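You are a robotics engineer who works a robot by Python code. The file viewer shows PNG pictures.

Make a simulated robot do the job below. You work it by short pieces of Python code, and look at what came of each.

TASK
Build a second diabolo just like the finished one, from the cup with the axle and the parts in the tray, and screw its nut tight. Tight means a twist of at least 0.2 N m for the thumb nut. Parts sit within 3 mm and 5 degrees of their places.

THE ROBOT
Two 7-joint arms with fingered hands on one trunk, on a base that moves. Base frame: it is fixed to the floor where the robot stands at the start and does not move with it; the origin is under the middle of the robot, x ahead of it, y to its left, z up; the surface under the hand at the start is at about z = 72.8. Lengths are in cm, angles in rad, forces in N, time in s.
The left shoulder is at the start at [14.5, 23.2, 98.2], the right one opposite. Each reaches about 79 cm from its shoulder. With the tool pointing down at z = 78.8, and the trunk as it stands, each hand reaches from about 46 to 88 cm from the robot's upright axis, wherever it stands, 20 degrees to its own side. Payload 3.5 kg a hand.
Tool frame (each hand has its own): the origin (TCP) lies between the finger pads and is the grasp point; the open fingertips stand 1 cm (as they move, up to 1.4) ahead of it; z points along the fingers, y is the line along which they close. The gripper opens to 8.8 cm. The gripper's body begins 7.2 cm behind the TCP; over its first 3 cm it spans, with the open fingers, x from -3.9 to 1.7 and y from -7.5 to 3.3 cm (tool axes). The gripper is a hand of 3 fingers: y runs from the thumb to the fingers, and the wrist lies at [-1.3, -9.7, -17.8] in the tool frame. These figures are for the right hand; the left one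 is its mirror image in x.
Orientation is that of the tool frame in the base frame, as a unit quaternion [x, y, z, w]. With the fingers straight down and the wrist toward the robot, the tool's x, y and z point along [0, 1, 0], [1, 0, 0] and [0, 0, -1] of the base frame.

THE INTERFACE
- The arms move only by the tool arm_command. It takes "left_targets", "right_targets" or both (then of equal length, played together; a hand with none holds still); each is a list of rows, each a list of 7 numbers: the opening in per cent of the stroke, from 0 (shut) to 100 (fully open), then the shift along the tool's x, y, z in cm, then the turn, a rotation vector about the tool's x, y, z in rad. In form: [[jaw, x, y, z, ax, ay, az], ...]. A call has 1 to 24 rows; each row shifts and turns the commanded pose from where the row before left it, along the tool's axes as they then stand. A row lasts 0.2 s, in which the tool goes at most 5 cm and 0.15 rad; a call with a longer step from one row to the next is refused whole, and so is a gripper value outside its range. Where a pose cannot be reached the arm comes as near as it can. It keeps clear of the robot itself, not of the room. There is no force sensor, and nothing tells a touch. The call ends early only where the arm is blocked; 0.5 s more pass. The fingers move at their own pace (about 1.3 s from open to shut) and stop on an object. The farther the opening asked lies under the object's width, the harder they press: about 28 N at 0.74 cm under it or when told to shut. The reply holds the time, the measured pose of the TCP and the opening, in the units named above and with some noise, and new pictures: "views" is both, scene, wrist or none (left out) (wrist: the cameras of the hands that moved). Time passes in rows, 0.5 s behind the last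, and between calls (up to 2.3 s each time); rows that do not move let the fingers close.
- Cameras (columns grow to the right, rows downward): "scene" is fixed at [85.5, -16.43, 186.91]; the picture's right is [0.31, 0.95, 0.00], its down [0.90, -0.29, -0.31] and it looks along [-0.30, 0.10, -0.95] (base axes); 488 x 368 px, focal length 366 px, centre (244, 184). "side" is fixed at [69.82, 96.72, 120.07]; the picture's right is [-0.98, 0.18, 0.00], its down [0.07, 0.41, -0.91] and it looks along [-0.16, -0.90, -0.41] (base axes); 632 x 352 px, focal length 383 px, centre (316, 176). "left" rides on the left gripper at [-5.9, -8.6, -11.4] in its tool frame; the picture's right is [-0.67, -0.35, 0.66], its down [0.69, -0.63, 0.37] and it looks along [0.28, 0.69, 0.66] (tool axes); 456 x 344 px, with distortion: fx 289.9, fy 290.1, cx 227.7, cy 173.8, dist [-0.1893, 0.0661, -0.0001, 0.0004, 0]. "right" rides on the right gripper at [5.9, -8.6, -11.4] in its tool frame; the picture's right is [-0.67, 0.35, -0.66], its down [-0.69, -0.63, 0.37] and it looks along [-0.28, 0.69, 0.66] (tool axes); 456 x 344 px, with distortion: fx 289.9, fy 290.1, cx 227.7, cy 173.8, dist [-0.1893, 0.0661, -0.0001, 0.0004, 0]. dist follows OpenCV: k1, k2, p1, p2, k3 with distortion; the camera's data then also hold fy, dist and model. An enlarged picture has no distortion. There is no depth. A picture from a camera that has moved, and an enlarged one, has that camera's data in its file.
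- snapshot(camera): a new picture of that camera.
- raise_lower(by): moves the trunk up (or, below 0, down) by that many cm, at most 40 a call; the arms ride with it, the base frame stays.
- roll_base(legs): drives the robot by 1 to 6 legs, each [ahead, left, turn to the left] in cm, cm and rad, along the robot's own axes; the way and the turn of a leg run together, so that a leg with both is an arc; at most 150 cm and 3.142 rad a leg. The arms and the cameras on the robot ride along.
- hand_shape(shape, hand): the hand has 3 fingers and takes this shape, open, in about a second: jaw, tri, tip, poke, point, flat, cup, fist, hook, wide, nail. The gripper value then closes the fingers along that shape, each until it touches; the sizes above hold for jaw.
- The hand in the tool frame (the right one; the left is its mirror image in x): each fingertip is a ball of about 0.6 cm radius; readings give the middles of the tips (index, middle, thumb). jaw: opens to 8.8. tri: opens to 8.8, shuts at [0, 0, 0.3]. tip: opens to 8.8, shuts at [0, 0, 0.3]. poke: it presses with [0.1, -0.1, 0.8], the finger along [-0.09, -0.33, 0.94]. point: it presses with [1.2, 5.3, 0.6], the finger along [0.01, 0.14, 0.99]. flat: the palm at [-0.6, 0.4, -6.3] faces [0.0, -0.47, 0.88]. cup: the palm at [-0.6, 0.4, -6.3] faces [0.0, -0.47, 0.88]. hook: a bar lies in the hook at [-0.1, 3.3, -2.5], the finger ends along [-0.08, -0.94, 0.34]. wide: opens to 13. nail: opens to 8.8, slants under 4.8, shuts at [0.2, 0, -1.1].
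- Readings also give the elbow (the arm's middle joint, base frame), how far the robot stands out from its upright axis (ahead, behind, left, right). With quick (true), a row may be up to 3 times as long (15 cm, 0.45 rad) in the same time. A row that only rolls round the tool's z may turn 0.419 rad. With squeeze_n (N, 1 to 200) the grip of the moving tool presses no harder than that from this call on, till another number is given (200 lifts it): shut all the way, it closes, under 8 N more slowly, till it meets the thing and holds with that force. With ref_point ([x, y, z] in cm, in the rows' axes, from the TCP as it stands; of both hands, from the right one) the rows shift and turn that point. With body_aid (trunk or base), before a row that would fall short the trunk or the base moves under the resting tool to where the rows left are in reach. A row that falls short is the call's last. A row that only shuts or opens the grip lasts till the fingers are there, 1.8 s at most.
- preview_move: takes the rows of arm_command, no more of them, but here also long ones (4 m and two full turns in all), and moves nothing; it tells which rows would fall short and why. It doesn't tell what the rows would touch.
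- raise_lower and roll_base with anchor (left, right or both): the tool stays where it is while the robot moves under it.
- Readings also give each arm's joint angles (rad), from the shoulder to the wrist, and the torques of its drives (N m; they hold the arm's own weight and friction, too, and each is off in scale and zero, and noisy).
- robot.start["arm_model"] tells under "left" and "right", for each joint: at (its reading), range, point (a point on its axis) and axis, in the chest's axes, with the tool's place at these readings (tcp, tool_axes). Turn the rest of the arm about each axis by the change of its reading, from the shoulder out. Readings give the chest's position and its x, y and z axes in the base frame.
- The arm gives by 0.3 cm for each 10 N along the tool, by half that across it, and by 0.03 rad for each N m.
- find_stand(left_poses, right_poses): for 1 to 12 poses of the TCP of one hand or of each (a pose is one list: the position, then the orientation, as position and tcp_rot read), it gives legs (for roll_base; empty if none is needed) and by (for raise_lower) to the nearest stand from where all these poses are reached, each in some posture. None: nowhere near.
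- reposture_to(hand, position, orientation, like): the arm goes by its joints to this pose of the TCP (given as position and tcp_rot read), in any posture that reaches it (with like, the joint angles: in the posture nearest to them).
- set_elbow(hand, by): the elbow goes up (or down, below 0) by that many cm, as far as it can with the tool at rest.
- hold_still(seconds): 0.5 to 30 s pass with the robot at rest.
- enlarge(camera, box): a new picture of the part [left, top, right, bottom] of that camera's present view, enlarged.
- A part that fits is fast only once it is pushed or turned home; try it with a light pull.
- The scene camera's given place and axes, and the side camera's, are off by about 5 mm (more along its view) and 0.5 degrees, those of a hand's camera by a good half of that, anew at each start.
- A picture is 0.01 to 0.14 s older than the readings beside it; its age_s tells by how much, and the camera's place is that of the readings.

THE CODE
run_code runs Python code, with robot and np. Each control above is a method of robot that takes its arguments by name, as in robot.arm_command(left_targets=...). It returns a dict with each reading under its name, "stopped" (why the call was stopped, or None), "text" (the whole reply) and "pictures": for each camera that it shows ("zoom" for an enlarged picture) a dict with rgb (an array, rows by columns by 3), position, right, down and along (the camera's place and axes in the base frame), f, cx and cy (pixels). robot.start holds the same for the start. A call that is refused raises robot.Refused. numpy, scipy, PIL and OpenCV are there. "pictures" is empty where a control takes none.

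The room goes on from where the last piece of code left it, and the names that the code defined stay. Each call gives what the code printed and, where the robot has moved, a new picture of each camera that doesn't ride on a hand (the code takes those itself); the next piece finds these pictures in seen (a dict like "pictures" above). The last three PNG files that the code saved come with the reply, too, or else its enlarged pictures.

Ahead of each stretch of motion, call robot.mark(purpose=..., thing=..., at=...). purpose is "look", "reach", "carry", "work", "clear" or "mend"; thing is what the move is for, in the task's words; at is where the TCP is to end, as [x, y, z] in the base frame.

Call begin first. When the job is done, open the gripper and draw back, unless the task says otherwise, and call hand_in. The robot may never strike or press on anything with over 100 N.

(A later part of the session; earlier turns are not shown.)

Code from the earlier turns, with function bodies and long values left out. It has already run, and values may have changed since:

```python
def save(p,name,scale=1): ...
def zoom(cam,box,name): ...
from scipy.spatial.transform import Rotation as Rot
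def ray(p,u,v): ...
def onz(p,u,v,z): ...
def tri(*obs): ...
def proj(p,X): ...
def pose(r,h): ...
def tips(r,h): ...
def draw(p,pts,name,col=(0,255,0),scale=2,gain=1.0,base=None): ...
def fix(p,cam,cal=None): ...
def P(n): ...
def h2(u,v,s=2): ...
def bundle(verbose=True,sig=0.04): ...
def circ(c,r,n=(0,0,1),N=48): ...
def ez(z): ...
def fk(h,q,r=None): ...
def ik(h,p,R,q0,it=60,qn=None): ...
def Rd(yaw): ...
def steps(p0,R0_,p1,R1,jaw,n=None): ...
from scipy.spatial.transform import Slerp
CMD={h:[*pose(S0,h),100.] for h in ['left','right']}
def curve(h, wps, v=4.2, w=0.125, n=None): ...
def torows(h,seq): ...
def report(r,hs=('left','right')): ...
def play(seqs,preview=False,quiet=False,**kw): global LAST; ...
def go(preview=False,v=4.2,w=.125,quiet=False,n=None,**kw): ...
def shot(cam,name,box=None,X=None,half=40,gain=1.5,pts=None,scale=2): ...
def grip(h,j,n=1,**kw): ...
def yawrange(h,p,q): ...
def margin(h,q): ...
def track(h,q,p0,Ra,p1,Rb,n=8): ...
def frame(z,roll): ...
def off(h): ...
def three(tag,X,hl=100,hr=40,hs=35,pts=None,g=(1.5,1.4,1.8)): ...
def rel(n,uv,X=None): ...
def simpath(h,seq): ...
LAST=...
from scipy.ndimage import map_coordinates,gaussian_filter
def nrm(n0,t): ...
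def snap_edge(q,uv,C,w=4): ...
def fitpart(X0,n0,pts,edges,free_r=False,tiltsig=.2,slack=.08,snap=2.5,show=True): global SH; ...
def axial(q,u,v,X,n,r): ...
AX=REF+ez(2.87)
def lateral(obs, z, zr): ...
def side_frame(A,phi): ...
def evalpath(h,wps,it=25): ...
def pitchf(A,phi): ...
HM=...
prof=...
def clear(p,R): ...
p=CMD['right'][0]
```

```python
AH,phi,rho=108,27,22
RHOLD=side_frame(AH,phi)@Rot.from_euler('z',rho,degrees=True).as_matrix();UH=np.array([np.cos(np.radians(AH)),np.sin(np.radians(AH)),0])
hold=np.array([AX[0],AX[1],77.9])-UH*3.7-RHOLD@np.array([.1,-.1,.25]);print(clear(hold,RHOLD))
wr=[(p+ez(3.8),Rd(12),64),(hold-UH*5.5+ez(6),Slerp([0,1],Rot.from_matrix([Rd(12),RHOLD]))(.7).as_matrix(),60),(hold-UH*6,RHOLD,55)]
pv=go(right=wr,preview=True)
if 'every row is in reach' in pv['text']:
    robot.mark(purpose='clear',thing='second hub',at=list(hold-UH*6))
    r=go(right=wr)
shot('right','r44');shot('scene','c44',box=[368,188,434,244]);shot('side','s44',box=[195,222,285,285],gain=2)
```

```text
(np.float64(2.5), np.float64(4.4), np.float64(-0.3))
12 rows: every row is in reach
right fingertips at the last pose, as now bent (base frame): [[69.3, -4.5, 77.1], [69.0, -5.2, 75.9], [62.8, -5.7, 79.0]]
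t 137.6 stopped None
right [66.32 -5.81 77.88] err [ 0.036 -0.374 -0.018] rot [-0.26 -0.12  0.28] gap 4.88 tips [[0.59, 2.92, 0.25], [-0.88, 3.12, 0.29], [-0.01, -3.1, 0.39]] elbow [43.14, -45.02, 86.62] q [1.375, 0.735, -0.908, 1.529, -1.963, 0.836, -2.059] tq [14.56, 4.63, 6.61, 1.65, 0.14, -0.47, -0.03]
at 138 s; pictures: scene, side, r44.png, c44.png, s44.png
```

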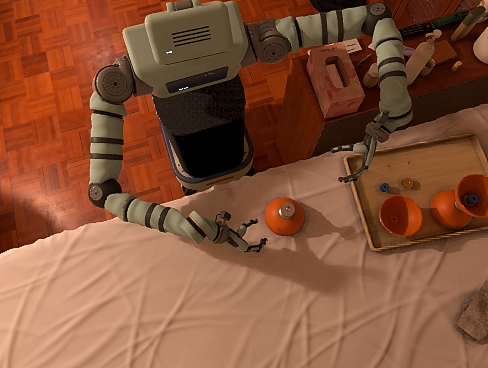

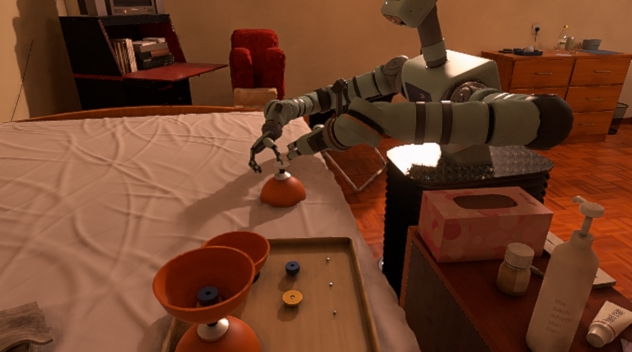

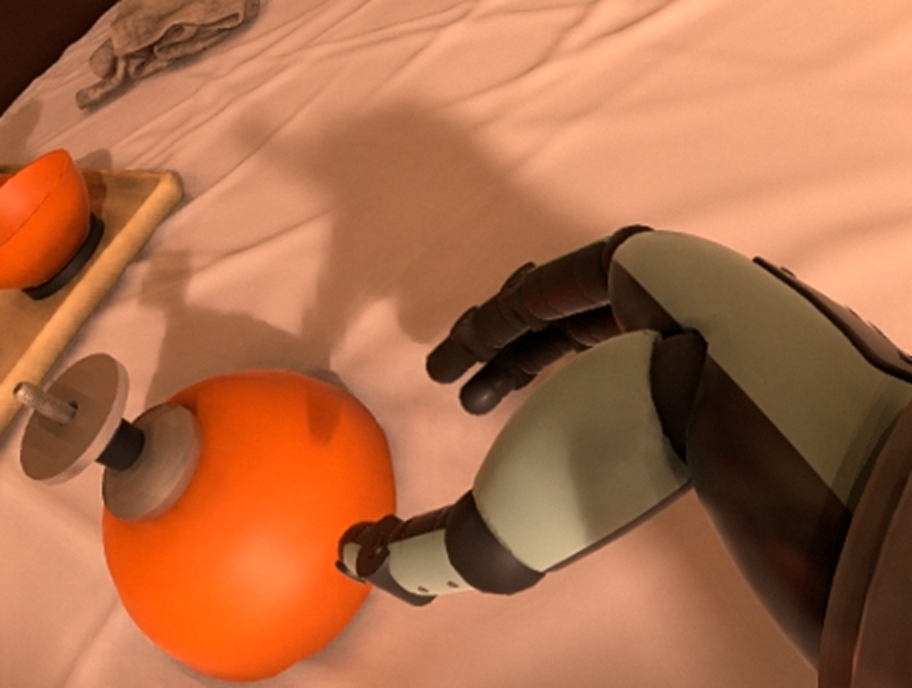

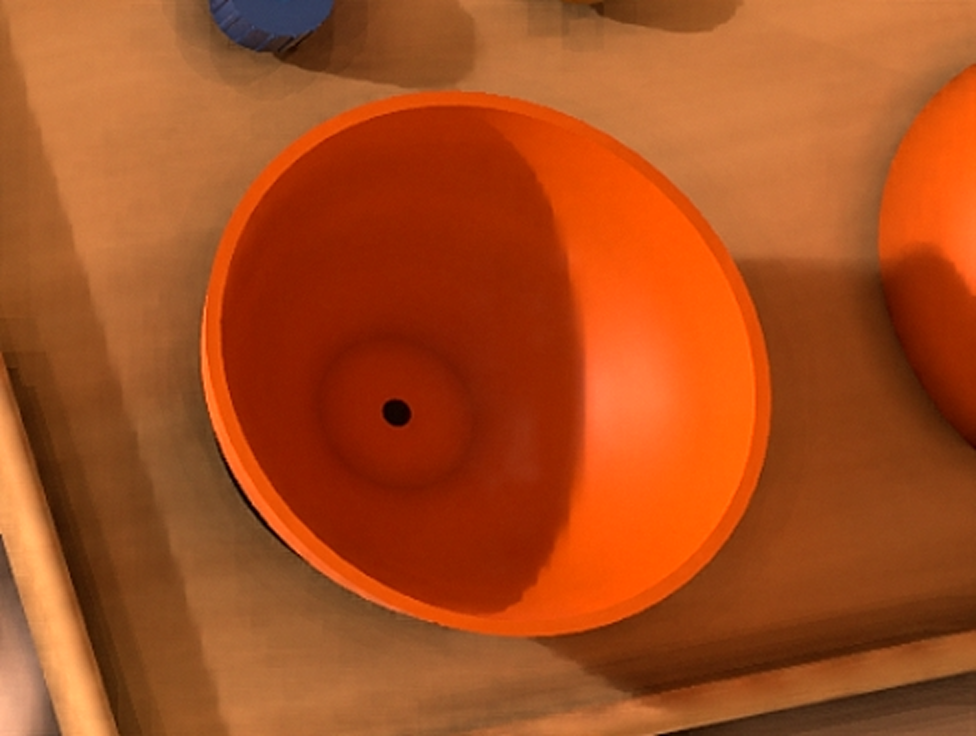

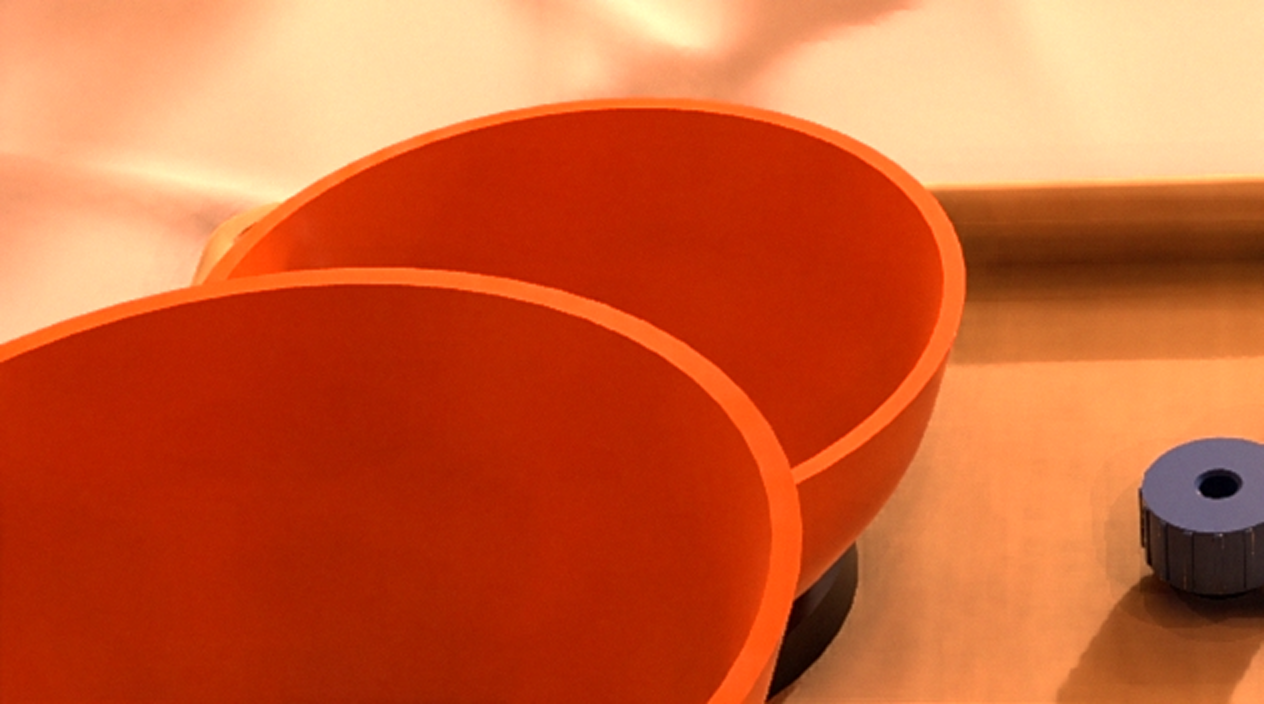

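```python
qc,qs=P('c44'),P('s44')
CUP,cn=fitpart(np.array([75,36,79.5]),[0,0,1],[],[(qc,6.25,0,[(450,91),(560,113),(680,190),(750,290),(771,400),(745,510),(660,600),(540,637),(330,118),(250,188),(210,290)]),(qs,6.25,0,[(650,98),(500,116),(380,151),(800,120),(900,168),(966,280),(260,226)])],free_r=True,slack=.02)
print(CUP,cn)
o,d=ray(qc,*h2(397,413));s=np.linspace(100,140,4000);Pp=o+np.outer(s,d);i=np.argmin(np.linalg.norm((Pp-CUP)[:,:2],axis=1));print('hole',Pp[i],Pp[i]-CUP)
print('inner',[np.linalg.norm(onz(qc,*h2(*uv),CUP[2])-CUP).round(2) for uv in [(221,320),(460,106),(755,400),(540,620)]])
shot('scene','c45',X=AX,half=16,gain=1.2);shot('right','r45',box=[0,165,110,265]);shot('left','l45',X=AX-ez(1),half=40)
```

```text
res [-0.   -0.01  0.    0.    0.   -0.01 -0.    0.    0.    0.   -0.01 -0.   -0.    0.    0.    0.    0.    0.  ] k 0.024 shifts [[-0.01, -0.0, 0.0], [0.01, 0.0, -0.0]]
[74.872 36.233 78.779] [-0.006 -0.003  1.   ]
hole [74.902 36.24  73.41 ] [ 0.03   0.007 -5.369]
inner [np.float64(6.03), np.float64(6.04), np.float64(6.06), np.float64(6.04)]
at 138 s; pictures: c45.png, r45.png, l45.png
```

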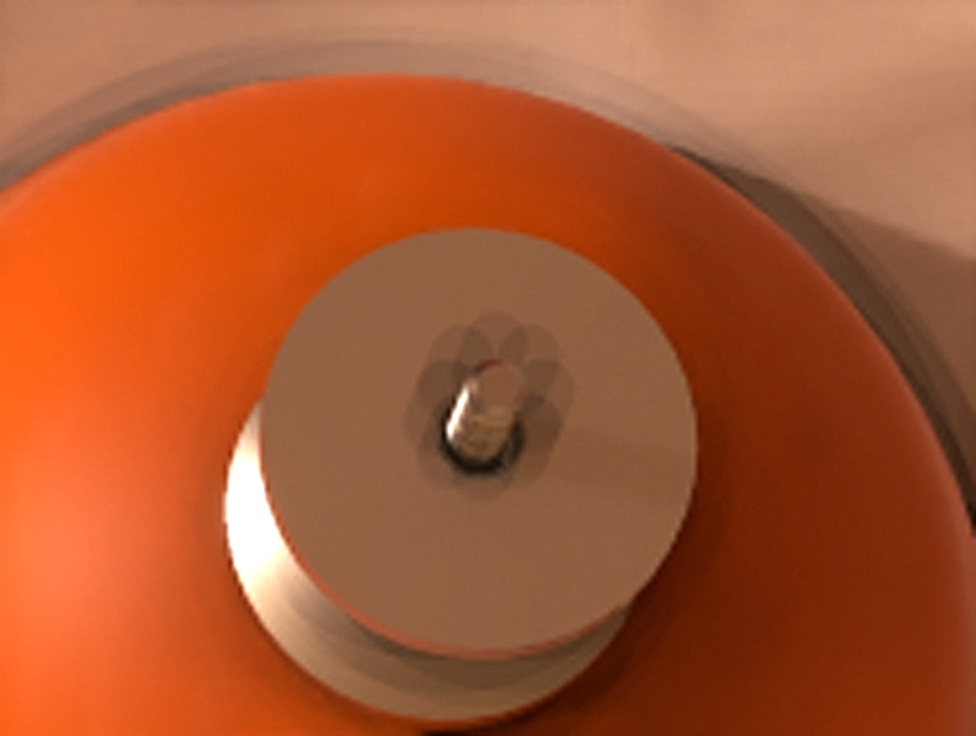

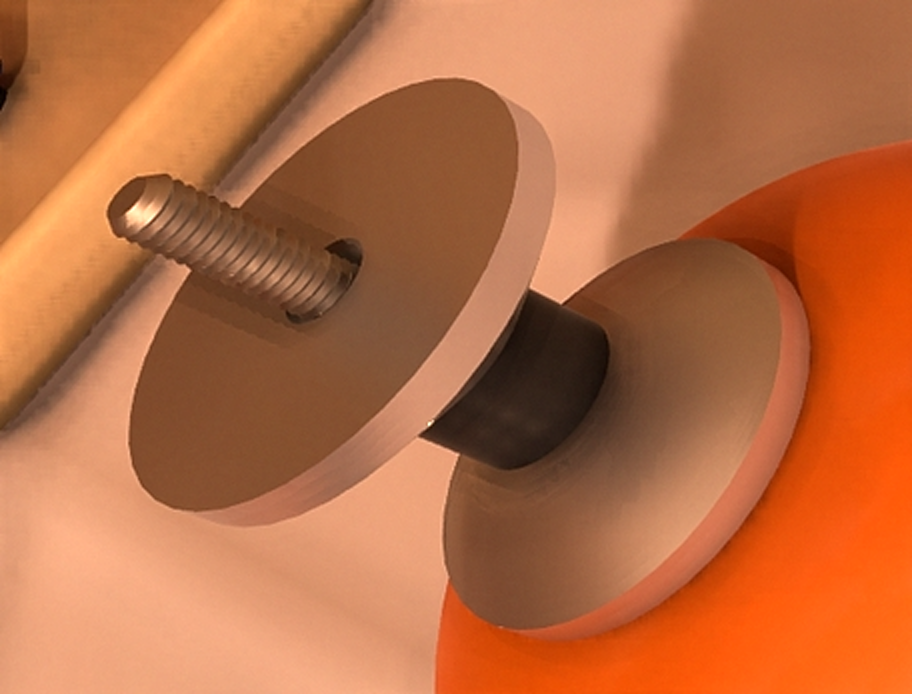

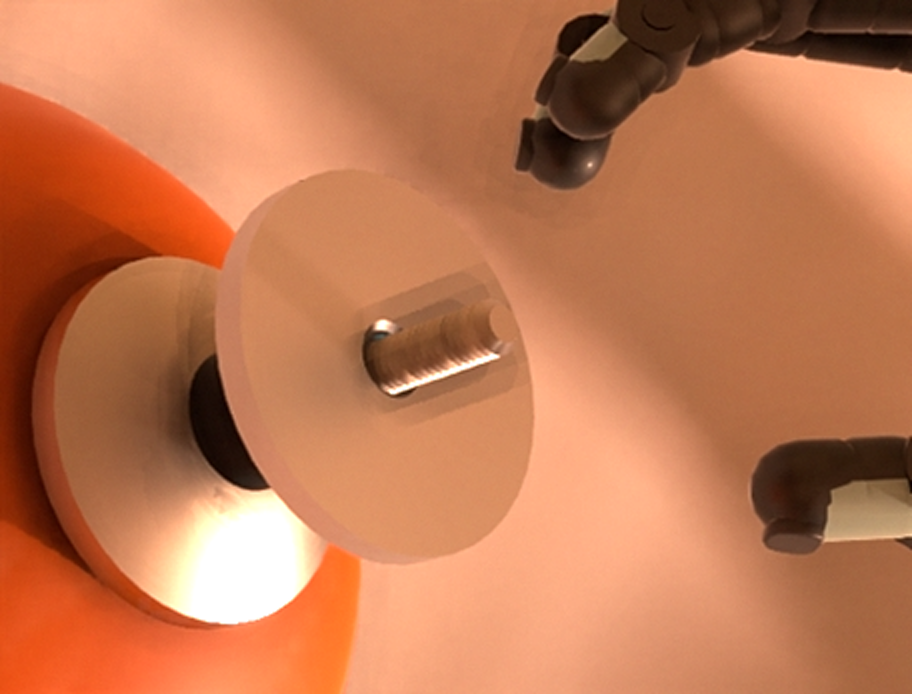

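```python
AX,e=tri((P('c45'),*h2(497,388)),(P('s43'),*h2(646,193)),(P('r45'),*h2(125,201)),(P('l45'),*h2(503,324)));print(AX,e)
AXf,e=tri((P('c45'),*h2(497,388)),(P('s43'),*h2(646,193)));print(AXf,e)
q=shot('side','s46',X=AX-ez(6),half=36,gain=1.)
im=np.asarray(q['rgb']).astype(float);mask=gaussian_filter(im[...,2]/(im[...,0]+1),1)<.27
PROF=[]
for z in np.arange(72.8,78.2,.35):
    out=[]
    for sg in (1,-1):
        v=np.array([1,-.07,0])*sg;rs=np.arange(0,7.5,.02);uv=proj(q,np.array([AXf[0],AXf[1],z])+np.outer(rs,v))
        m=map_coordinates(mask.astype(float),[uv[:,1],uv[:,0]],order=1);i=np.where(m>.5)[0];out.append(rs[i[-1]] if len(i) else np.nan)
    PROF.append((z,np.mean(out)));print(round(z,2),np.round(out,2))
```

```text
[63.166  4.079 83.34 ] [0.128 0.094 0.101 0.199]
[63.181  3.941 83.383] [0.011 0.011]
72.8 [6.28 6.16]
73.15 [6.16 6.06]
73.5 [6.04 5.96]
73.85 [5.94 5.86]
74.2 [5.84 5.78]
74.55 [5.74 5.64]
74.9 [5.6 5.5]
75.25 [5.42 5.36]
75.6 [5.22 5.12]
75.95 [4.98 4.88]
76.3 [4.7  4.62]
76.65 [4.44 4.32]
77.0 [4.16 1.36]
77.35 [3.82 1.48]
77.7 [3.4 nan]
78.05 [2.82  nan]
at 138 s; pictures: s46.png
```

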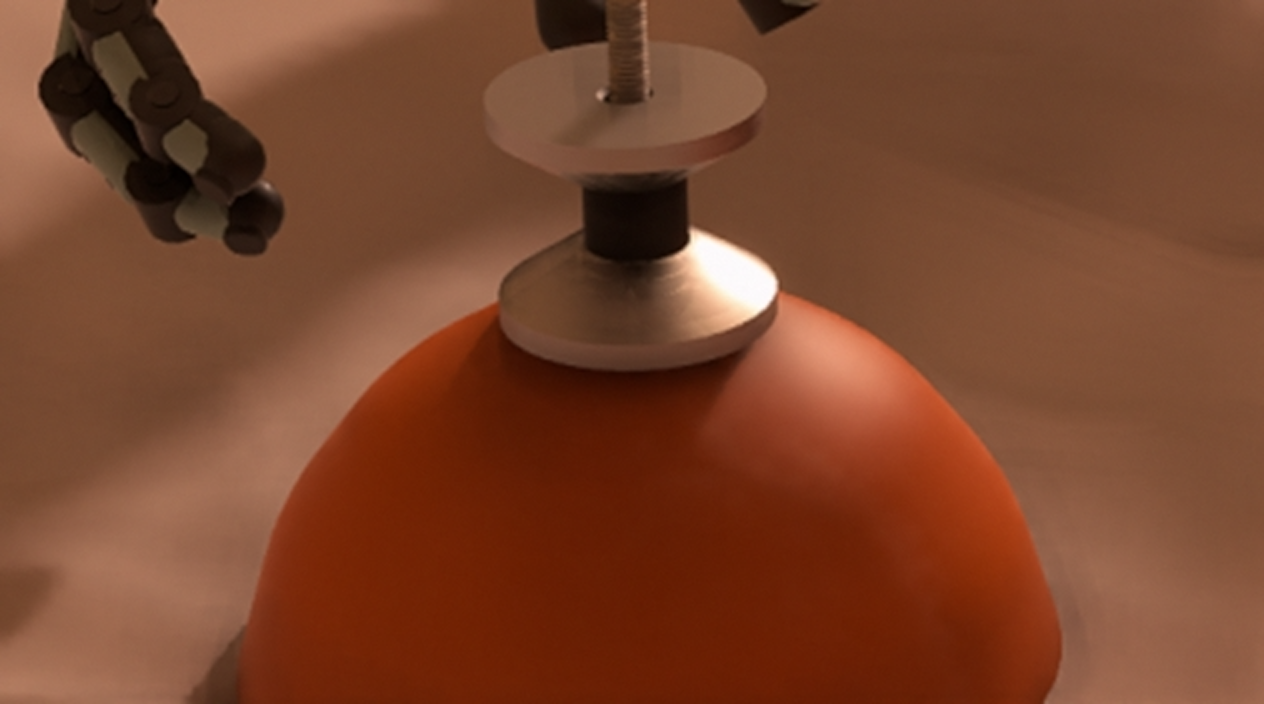

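```python
AX=AXf.copy()
def uvec(y): return np.array([np.cos(np.radians(y)),np.sin(np.radians(y)),0])
YC=20;RC=pitchf(YC,65)
pin=CUP-uvec(YC)*5.68-ez(1.65);gC=pin-RC@np.array([.1,-.05,.22]);wd=-uvec(YC)*np.sin(np.radians(17))+ez(np.cos(np.radians(17)))
wl=[(gC+wd*9+np.array([0,-2,0]),Slerp([0,1],Rot.from_matrix([CMD['left'][1],RC]))(.88).as_matrix(),40),(gC+wd*3.6,RC,30)]
print(evalpath('left',wl+[(gC,RC,30)]));go(left=wl+[(gC,RC,30)],preview=True)
for ys in (0,-20,-40):
    Rs=pitchf(ys,65);t=AX+ez(.6+5.8-1.65)-uvec(ys)*5.68
    print(ys,evalpath('left',wl+[(gC,RC,30),(gC+ez(6),RC,0),(t+ez(2),Rs,0),(t-ez(2.3),Rs,0)]))
```

```text
(0.42, 1.16, 5.3, 0.44, 88, [0.7, 1.3, -0.3, 1.8, 0.7, -1.2, 1.4])
16 rows: every row is in reach
left fingertips at the last pose, as now bent (base frame): [[73.1, 35.0, 79.0], [72.6, 36.3, 79.0], [65.8, 32.9, 75.5]]
0 (0.07, 1.17, 11.0, 0.44, 87, [1.3, 1.0, -0.8, 2.4, 1.1, -2.2, 2.1])
-20 (0.1, 1.18, 9.2, 0.44, 87, [1.0, 1.2, -0.4, 2.4, 1.1, -1.5, 1.4])
-40 (0.26, 0.91, 9.1, 0.44, 87, [0.9, 1.3, -0.3, 2.2, 1.4, -0.9, 0.6])
at 138 s; pictures: scene, side
```

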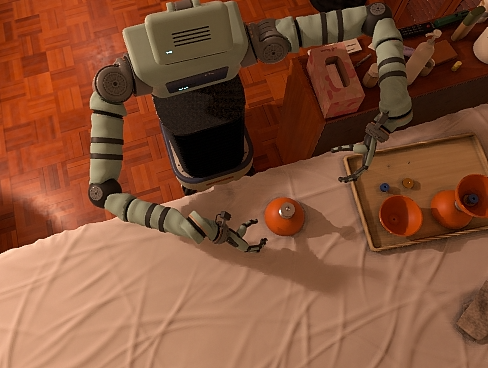

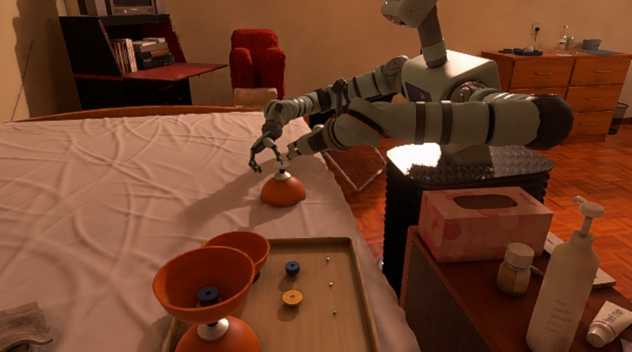

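```python
def simpath(h,seq,q=None):
    q=np.array(LAST[h+'_joint angles'] if q is None else q);out=[]
    for p,R,j in seq:
        q,e=ik(h,p,R,q,it=20);out.append((fk(h,q)[2][3].round(0).tolist(),round(float(margin(h,q)),2),round(float(e),2)))
    return out,q
for yc in (20,0,-15):
    Rc=pitchf(yc,65);pin=CUP-uvec(yc)*5.68-ez(1.65);g=pin-Rc@np.array([.1,-.05,.22]);w_=-uvec(yc)*np.sin(np.radians(17))+ez(np.cos(np.radians(17)))
    wl=[(g+w_*9+np.array([0,-2,0]),Slerp([0,1],Rot.from_matrix([CMD['left'][1],Rc]))(.88).as_matrix(),40),(g+w_*3.6,Rc,30),(g,Rc,30)]
    o,q=simpath('left',curve('left',wl));print(yc,[x[0] for x in o[::2]],o[-1],q)
    # the same pose with the elbow held higher
    q2=q.copy()
    for k in range(12):
        pp,RR,pts,axs=fk('left',q2);J=np.vstack([np.cross(axs,pp-pts).T/30,axs.T]);nv=np.linalg.svd(J)[2][-1]
        s=np.sign(fk('left',q2+.01*nv)[2][3][2]-pts[3][2]);q2=q2+.1*s*nv
        if k%4==3: print('   ',fk('left',q2)[2][3].round(0),q2.round(2))
```

```text
20 [[24.0, 43.0, 94.0], [25.0, 43.0, 95.0], [26.0, 43.0, 96.0], [26.0, 43.0, 96.0], [26.0, 42.0, 96.0], [27.0, 42.0, 95.0], [27.0, 42.0, 93.0], [27.0, 41.0, 89.0]] ([27.0, 41.0, 88.0], 0.73, 0.0) [ 0.696  1.269 -0.287  1.78   0.694 -1.154  1.406]
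    [28. 42. 93.] [ 0.82  1.44 -0.55  1.79  0.68 -1.07  1.6 ]
    [28. 42. 97.] [ 1.01  1.55 -0.84  1.8   0.66 -1.    1.75]
    [29. 41. 99.] [ 1.23  1.61 -1.14  1.81  0.62 -0.96  1.86]
0 [[24.0, 43.0, 94.0], [25.0, 43.0, 93.0], [26.0, 42.0, 93.0], [26.0, 42.0, 92.0], [26.0, 42.0, 91.0], [26.0, 41.0, 89.0], [26.0, 41.0, 86.0], [25.0, 39.0, 82.0]] ([25.0, 38.0, 81.0], 0.88, 0.0) [ 0.563  0.998  0.184  1.638  1.107 -0.993  0.403]
    [24. 41. 86.] [ 0.53  1.22 -0.02  1.64  1.1  -0.78  0.56]
    [24. 43. 91.] [ 0.56  1.42 -0.24  1.64  1.05 -0.59  0.73]
    [25. 43. 95.] [ 0.67  1.56 -0.48  1.65  0.94 -0.45  0.92]
-15 [[25.0, 43.0, 93.0], [26.0, 42.0, 92.0], [27.0, 42.0, 91.0], [27.0, 41.0, 90.0], [28.0, 40.0, 88.0], [28.0, 39.0, 86.0], [28.0, 38.0, 83.0], [28.0, 35.0, 79.0]] ([29.0, 35.0, 79.0], 1.09, 0.0) [ 0.688  0.837  0.426  1.424  1.492 -1.26  -0.171]
    [26. 38. 82.] [ 0.61  1.03  0.22  1.42  1.6  -1.01 -0.16]
    [25. 41. 87.] [ 0.57  1.23  0.01  1.42  1.73 -0.77 -0.19]
    [25. 42. 91.] [ 0.59  1.4  -0.22  1.42  1.89 -0.56 -0.26]
at 138 s; pictures: none, as the robot has not moved
```

```python
YC=30;RC=pitchf(YC,65)
pin=CUP-uvec(YC)*5.68-ez(1.65);gC=pin-RC@np.array([.1,-.05,.22]);wd=-uvec(YC)*np.sin(np.radians(17))+ez(np.cos(np.radians(17)))
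wl=[(gC+wd*7.5,RC,34)]
o,q=simpath('left',curve('left',wl));print([x[0] for x in o[::2]],o[-1],q)
pv=go(left=wl,preview=True)
if 'every row is in reach' in pv['text'] and min(x[0][2] for x in o)>92:
    robot.mark(purpose='reach',thing='cup in the tray',at=list(gC))
    r=go(left=wl)
    o,q=simpath('left',curve('left',[(gC,RC,30)]));print([x[0] for x in o],q)
    shot('left','l47',pts=np.vstack([circ(CUP,6.4,N=100),pin]))
```

```text
[[24.0, 43.0, 94.0], [25.0, 43.0, 94.0], [25.0, 43.0, 96.0], [26.0, 43.0, 97.0], [26.0, 42.0, 97.0], [28.0, 42.0, 96.0], [29.0, 41.0, 94.0], [30.0, 41.0, 93.0]] ([30.0, 41.0, 93.0], 0.59, 0.0) [ 0.926  1.396 -0.427  1.92   0.918 -1.574  1.743]
15 rows: every row is in reach
left fingertips at the last pose, as now bent (base frame): [[71.4, 33.6, 86.2], [70.7, 34.8, 86.2], [64.7, 30.3, 82.7]]
t 141.6 stopped None
left [67.88 32.12 84.69] err [-0.183 -0.066  0.168] rot [-0.22 -0.08 -0.17] gap 3.02 tips [[-0.53, 2.05, 0.33], [0.94, 2.12, 0.27], [0.05, -2.25, 0.25]] elbow [29.09, 41.68, 96.18] q [1.031, 1.524, -0.576, 1.957, 0.97, -1.522, 1.826] tq [7.59, 7.15, 4.03, 0.09, -0.59, 0.06, 0.01]
[[30.0, 41.0, 95.0], [30.0, 41.0, 93.0], [30.0, 40.0, 92.0]] [ 0.96   1.377 -0.643  1.804  0.732 -1.376  1.807]
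at 142 s; pictures: scene, side, l47.png
```

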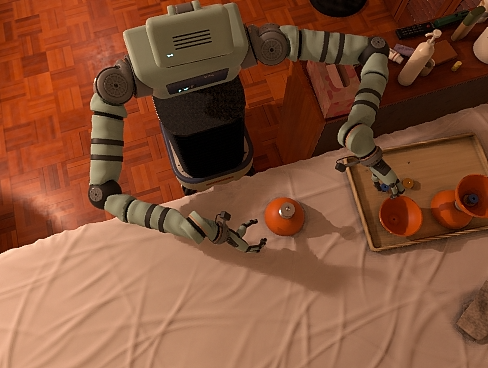

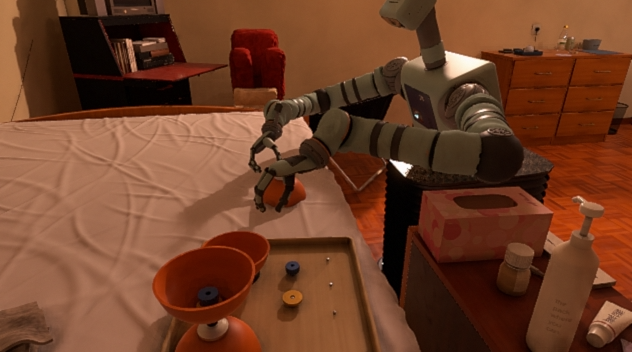

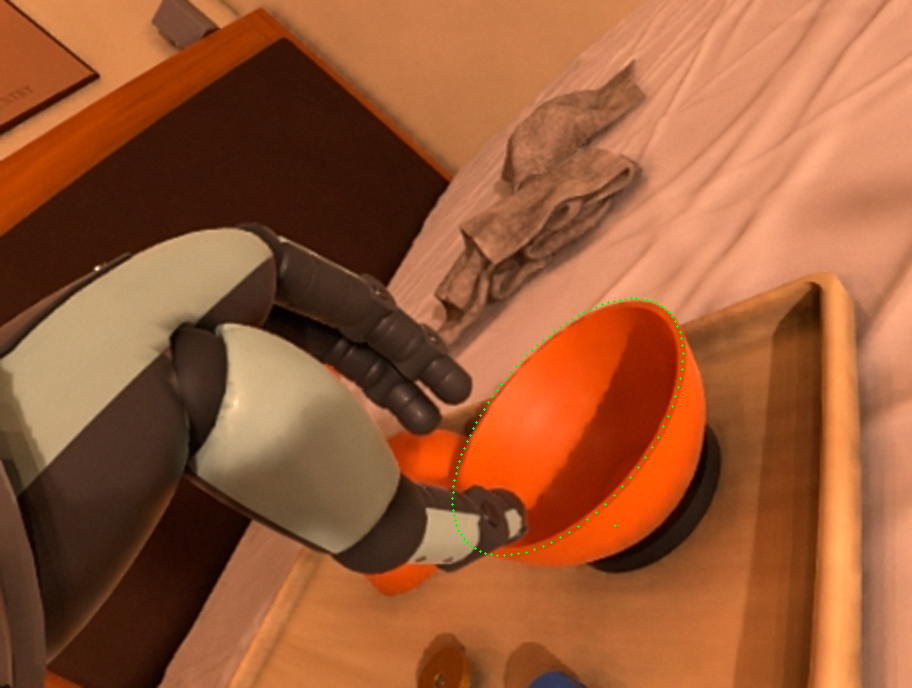

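```python
c=gC-off('left')
r=go(left=[(c+wd*3,RC,28),(c,RC,26)],v=1.8);print(pose(r,'left')[0]-gC)
pts=np.vstack([circ(CUP,6.4,N=100),pin,tips(r,'left')])
shot('left','l48',X=pin,half=110,pts=pts);shot('side','s48',box=[195,195,305,290],gain=2,pts=pts);shot('scene','c48',box=[360,180,434,244],pts=pts)
```

```text
t 143.5 stopped None
left [69.96 33.32 77.42] err [-0.184 -0.028  0.239] rot [-0.22 -0.08 -0.17] gap 2.28 tips [[-0.56, 1.42, 0.29], [0.9, 1.76, 0.33], [-0.06, -1.39, 0.24]] elbow [29.75, 40.59, 92.47] q [0.956, 1.395, -0.651, 1.819, 0.735, -1.368, 1.822] tq [7.78, 8.16, 4.36, 1.11, -0.66, 0.18, 0.05]
[-0.002  0.038  0.071]
at 143 s; pictures: scene, side, l48.png, s48.png, c48.png
```

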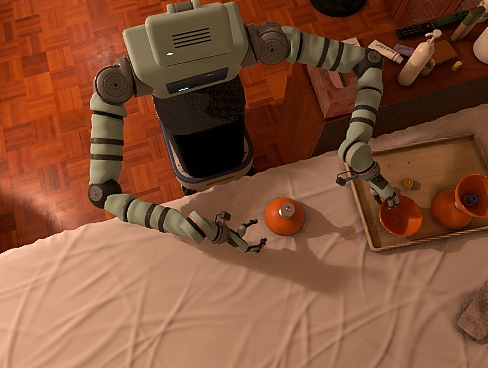

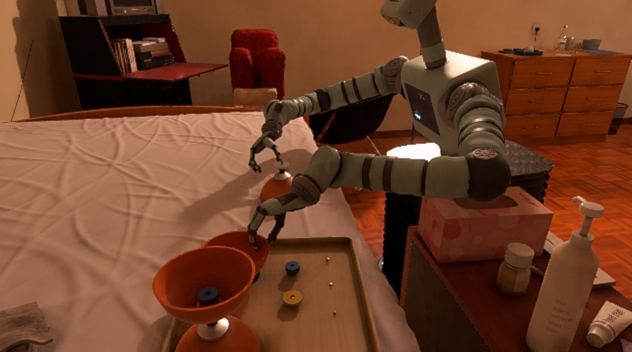

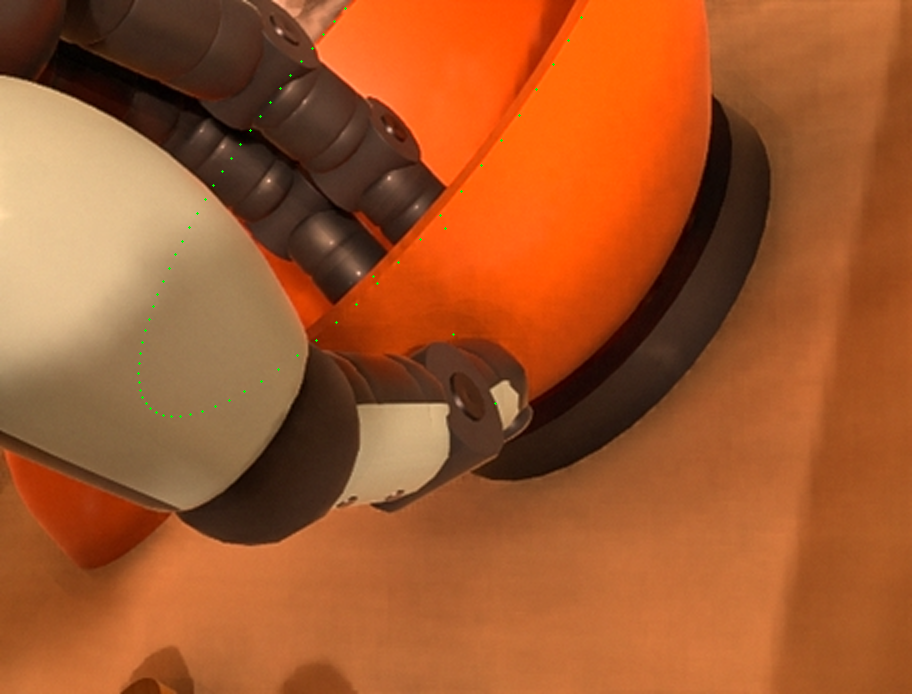

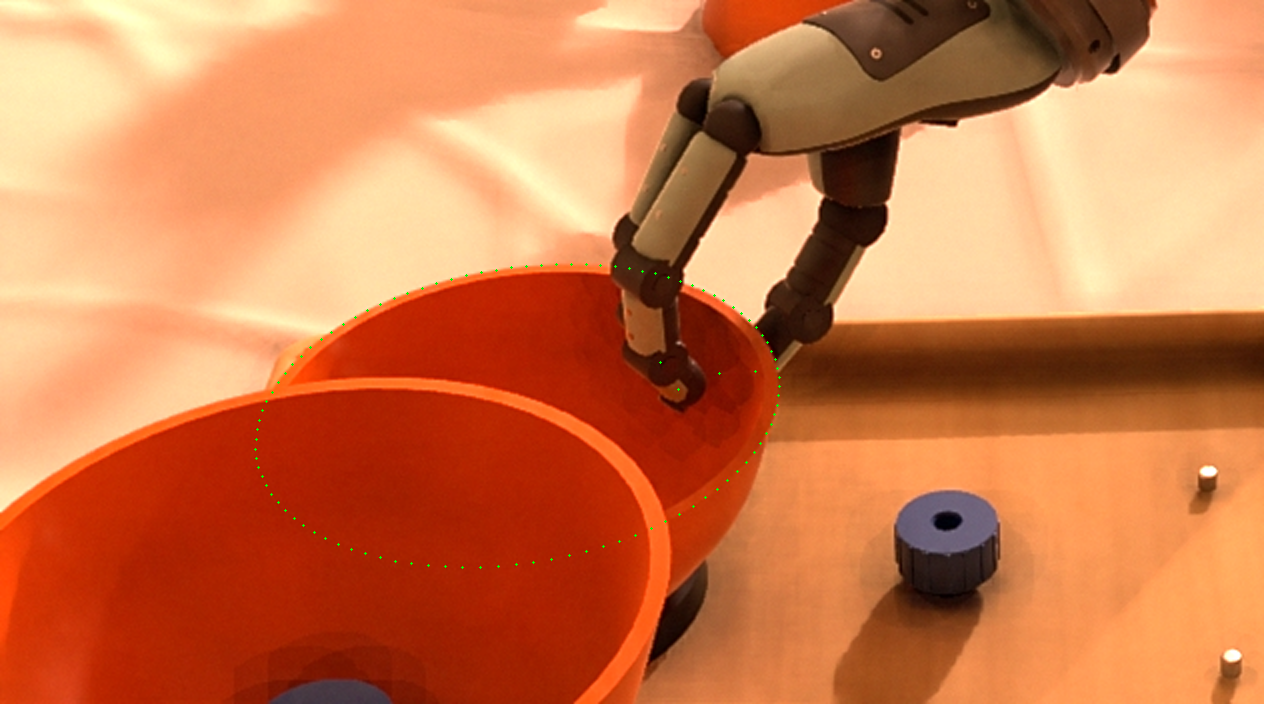

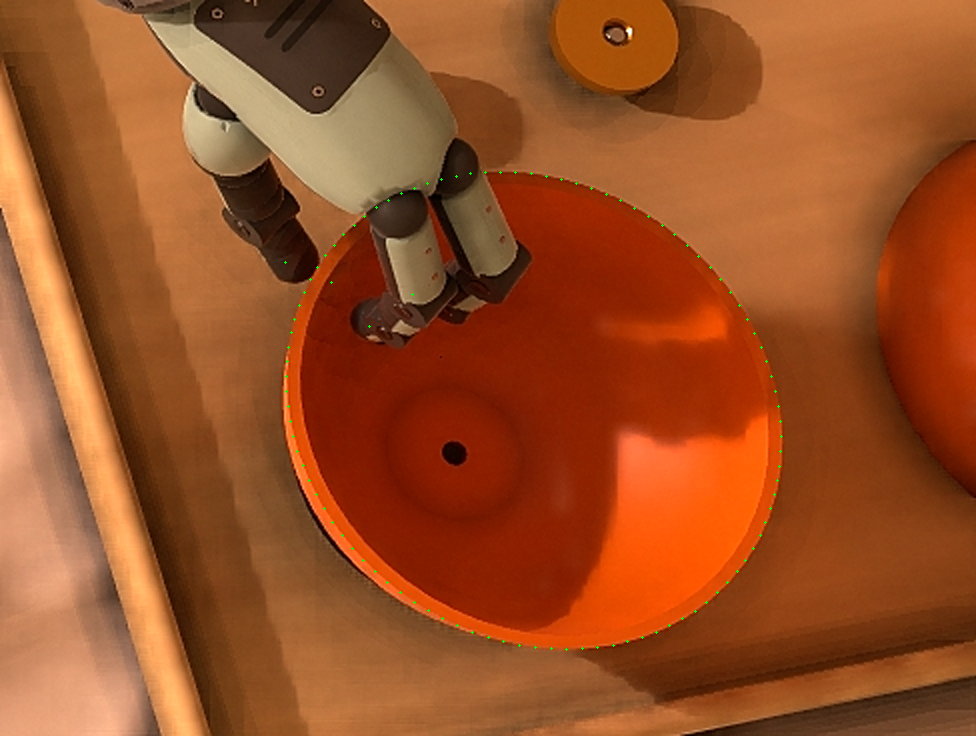

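```python
r=grip('left',0,squeeze_n=16)
boxc=[145,110,405,306]
shot('left','l49a',box=boxc)
robot.mark(purpose='carry',thing='cup from the tray',at=[58.5,7,85.9])
c=CMD['left'][0]
r=play({'left':[(c+ez(z),RC,0) for z in (.3,.8,1.3,1.6)]})
pts=np.vstack([circ(CUP+ez(1.55),6.4,N=100)])
shot('left','l49',box=boxc,pts=pts);shot('side','s49',box=[195,195,305,290],gain=2,pts=pts);shot('scene','c49',box=[360,180,434,244],pts=pts)
```

```text
t 145.2 stopped None
left [69.94 33.33 77.41] err [-0.204 -0.018  0.229] rot [-0.22 -0.08 -0.17] gap 0.17 tips [[-0.43, 0.4, 0.29], [0.91, 0.63, 0.34], [0.01, -0.67, 0.22]] elbow [29.82, 40.63, 92.58] q [0.956, 1.396, -0.651, 1.819, 0.735, -1.368, 1.822] tq [7.77, 8.1, 4.19, 0.72, -0.63, 0.05, 0.0]
t 146.5 stopped None
left [70.04 33.5  78.9 ] err [-0.104  0.152  0.119] rot [-0.26  0.07 -0.16] gap 0.27 tips [[-0.6, 0.54, 0.29], [0.91, 0.63, 0.34], [-0.01, -0.65, 0.15]] elbow [29.79, 40.8, 93.14] q [0.974, 1.414, -0.635, 1.827, 0.78, -1.384, 1.803] tq [7.93, 7.99, 4.85, 0.87, -0.91, 0.08, 0.02]
at 146 s; pictures: scene, side, l49.png, s49.png, c49.png
```

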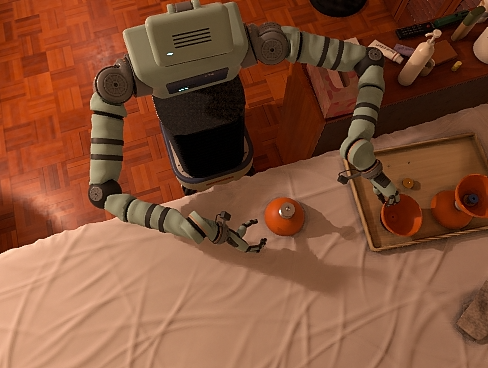

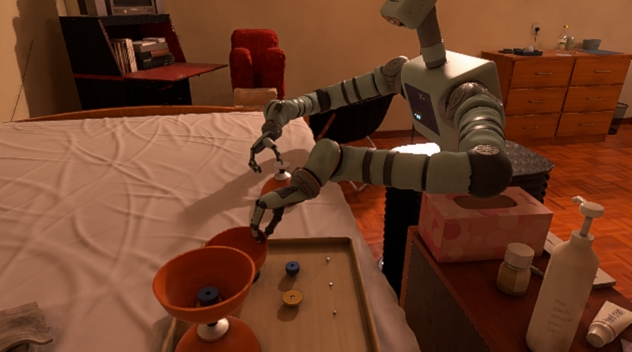

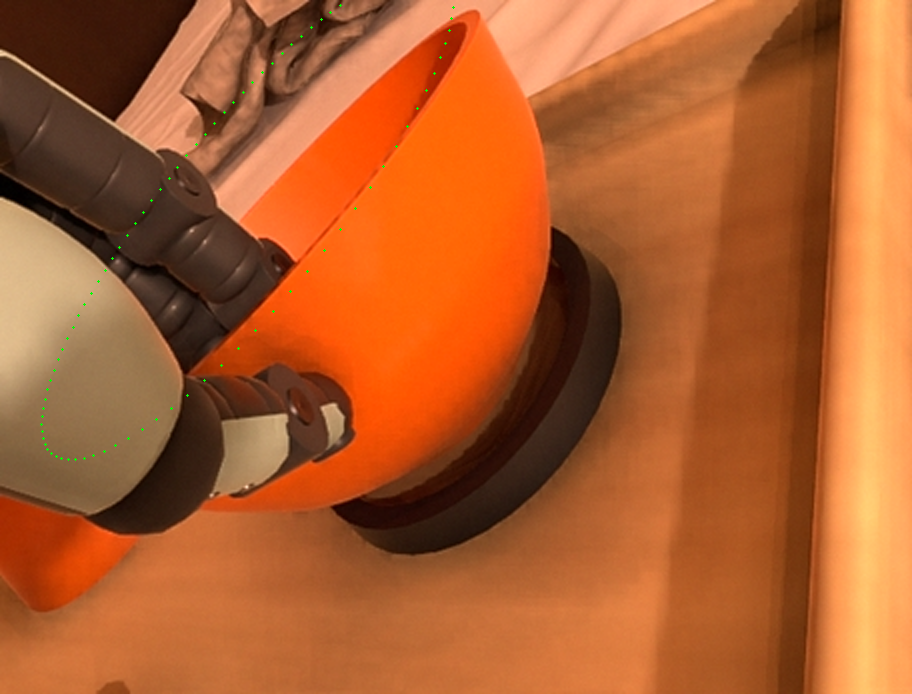

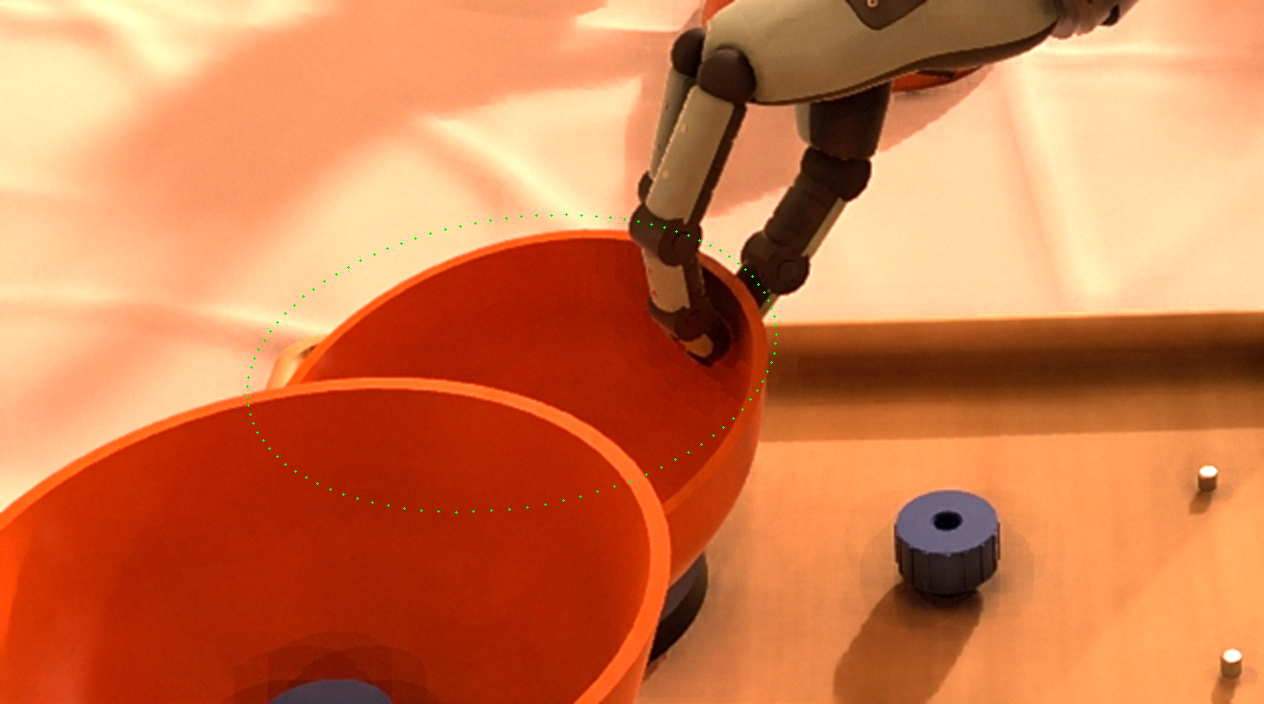

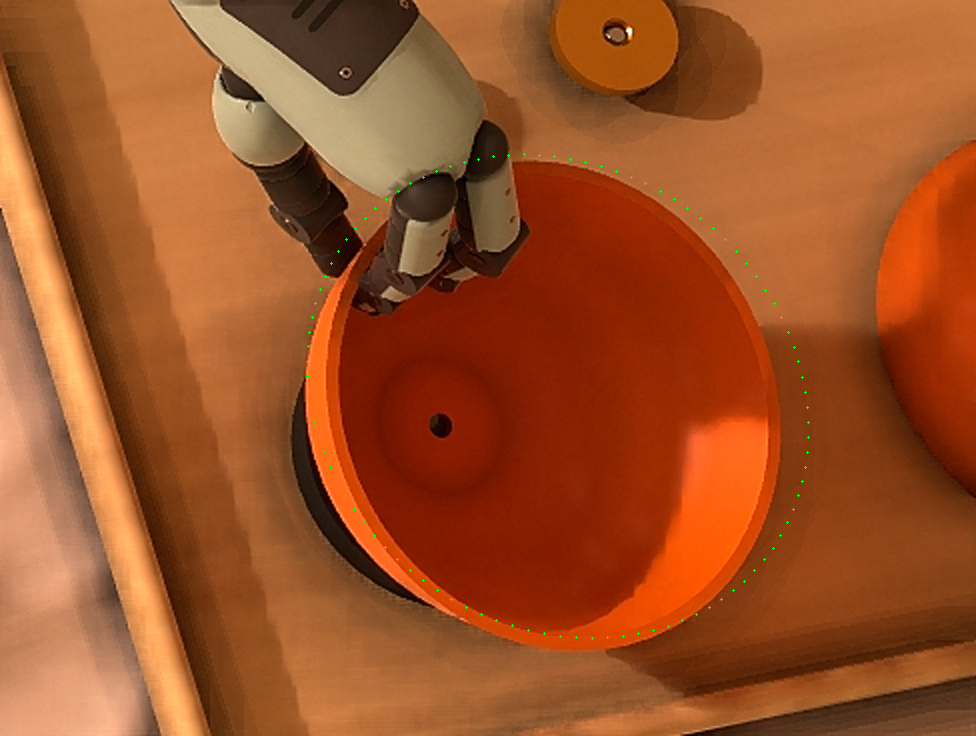

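```python
qc,qs=P('c49'),P('s49')
C1,n1=fitpart(CUP+ez(.6),[.1,.07,1],[(qc,-5.37,441,426)],[(qc,6.4,0,[(560,162),(650,194),(730,275),(770,365),(780,440),(760,540),(700,615),(590,651),(520,640)]),(qc,6.04,0,[(339,370),(355,470),(420,570),(768,430)]),(qs,6.4,0,[(590,230),(500,242),(420,272),(340,322),(745,285),(768,355)])],slack=.02,tiltsig=1)
p,R=pose(LAST,'left');print(C1,n1,'tilt',np.degrees(np.arccos(n1[2])),'bottom',C1-5.78*n1,'lowest',(C1-5.78*n1)[2]-1.8*np.sqrt(1-n1[2]**2))
t=tips(LAST,'left')-C1;print('tip depth',t@n1,'radius',np.linalg.norm(t-np.outer(t@n1,n1),axis=1))
```

```text
res [ 0.01 -0.01 -0.01 -0.   -0.01 -0.    0.   -0.   -0.    0.01 -0.01 -0.    0.   -0.   -0.01  0.01 -0.    0.    0.   -0.01  0.01] k 0.0 shifts [[-0.0, -0.0, 0.0], [0.0, 0.0, -0.0]]
[75.011 36.601 79.19 ] [0.162 0.113 0.98 ] tilt 11.404878291326703 bottom [74.072 35.948 73.525] lowest 73.16866388128378
tip depth [-1.366 -1.332 -1.947] radius [5.138 5.024 6.122]
at 146 s; pictures: none, as the robot has not moved
```

```python
p,R=pose(LAST,'left');Cin=R.T@(C1-p);nin=R.T@n1;Bin=Cin-5.78*nin;print(Cin,nin,Bin)
lev=Rot.align_vectors([[0,0,1]],[n1])[0].as_matrix()@CMD['left'][1]
def cup_pose(dy,zb):
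    Rs=Rot.from_euler('z',dy,degrees=True).as_matrix()@lev;return np.array([AX[0],AX[1],zb])-Rs@Bin,Rs
c=CMD['left'][0]
for dy in (-45,-60,-75):
    t,Rs=cup_pose(dy,AX[2]+2)
    wl=[(c+ez(4),Slerp([0,1],Rot.from_matrix([RC,lev]))(.4).as_matrix(),0),((c+t)/2+np.array([0,1,5.5]),Rot.from_euler('z',dy*.45,degrees=True).as_matrix()@lev,0),(t,Rs,0)]
    o,q=simpath('left',curve('left',wl+[(t-ez(3.7),Rs,0)]));print(dy,t,[x[0] for x in o[::2]],min(x[1] for x in o),o[-1],q)
```

```text
[0.215 5.437 2.192] [ 0.014  0.59  -0.807] [0.135 2.026 6.858]
-45 [57.622  5.207 89.701] [[30.0, 41.0, 93.0], [29.0, 41.0, 95.0], [28.0, 42.0, 97.0], [29.0, 41.0, 96.0], [33.0, 39.0, 93.0], [34.0, 37.0, 89.0], [32.0, 37.0, 85.0]] 0.03 ([32.0, 37.0, 85.0], 0.03, 1.31) [ 0.899  1.089 -0.448  2.483  0.709 -1.531  1.494]
-60 [58.139  6.602 89.701] [[30.0, 41.0, 93.0], [29.0, 42.0, 96.0], [27.0, 42.0, 98.0], [26.0, 42.0, 99.0], [28.0, 42.0, 97.0], [29.0, 42.0, 96.0], [28.0, 42.0, 94.0]] 0.07 ([28.0, 42.0, 94.0], 0.1, 0.0) [ 0.881  1.458 -0.502  2.41   0.646 -0.817  1.328]
-75 [59.     7.816 89.701] [[30.0, 41.0, 93.0], [28.0, 42.0, 96.0], [26.0, 42.0, 99.0], [25.0, 43.0, 101.0], [25.0, 43.0, 101.0], [26.0, 42.0, 100.0], [27.0, 42.0, 101.0], [27.0, 42.0, 99.0]] 0.2 ([27.0, 42.0, 99.0], 0.28, 0.0) [ 1.044  1.642 -0.748  2.231  0.888 -0.213  0.798]
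at 146 s; pictures: none, as the robot has not moved
```

```python
dy=-66;t,Rs=cup_pose(dy,AX[2]+2)
wl=[(c+ez(4),Slerp([0,1],Rot.from_matrix([RC,lev]))(.4).as_matrix(),0),((c+t)/2+np.array([0,1,5.5]),Rot.from_euler('z',dy*.5,degrees=True).as_matrix()@lev,0),(t-np.array([-.1,0,.2]),Rs,0)]
pv=go(left=wl+[(t-ez(3.8),Rs,0)],preview=True)
if 'every row is in reach' in pv['text']:
    r=go(left=wl,v=3,w=.1)
    p,R=pose(r,'left');C1=p+R@Cin;n1=R@nin;pts=np.vstack([circ(C1,6.4,n1,N=100),C1-5.37*n1,AX])
    shot('scene','c50',X=C1-ez(2),half=36,pts=pts,gain=1.3);shot('side','s50',X=C1-ez(4),half=50,pts=pts,gain=1.3);shot('left','l50',box=boxc,pts=pts)
```

```text
14 rows: every row is in reach
left fingertips at the last pose, as now bent (base frame): [[58.4, 6.2, 86.1], [59.4, 7.4, 86.2], [57.9, 7.3, 85.6]]
t 150.2 stopped None
left [58.39  7.05 89.72] err [-0.155 -0.065  0.219] rot [-0.27  0.02  0.13] gap 0.19 tips [[-0.5, 0.49, 0.34], [0.91, 0.63, 0.34], [-0.02, -0.66, 0.16]] elbow [27.2, 41.97, 100.06] q [1.058, 1.653, -0.616, 2.372, 0.756, -0.552, 1.244] tq [6.4, 5.45, 4.17, -0.43, -0.3, 0.44, 0.04]
at 150 s; pictures: scene, side, c50.png, s50.png, l50.png
```

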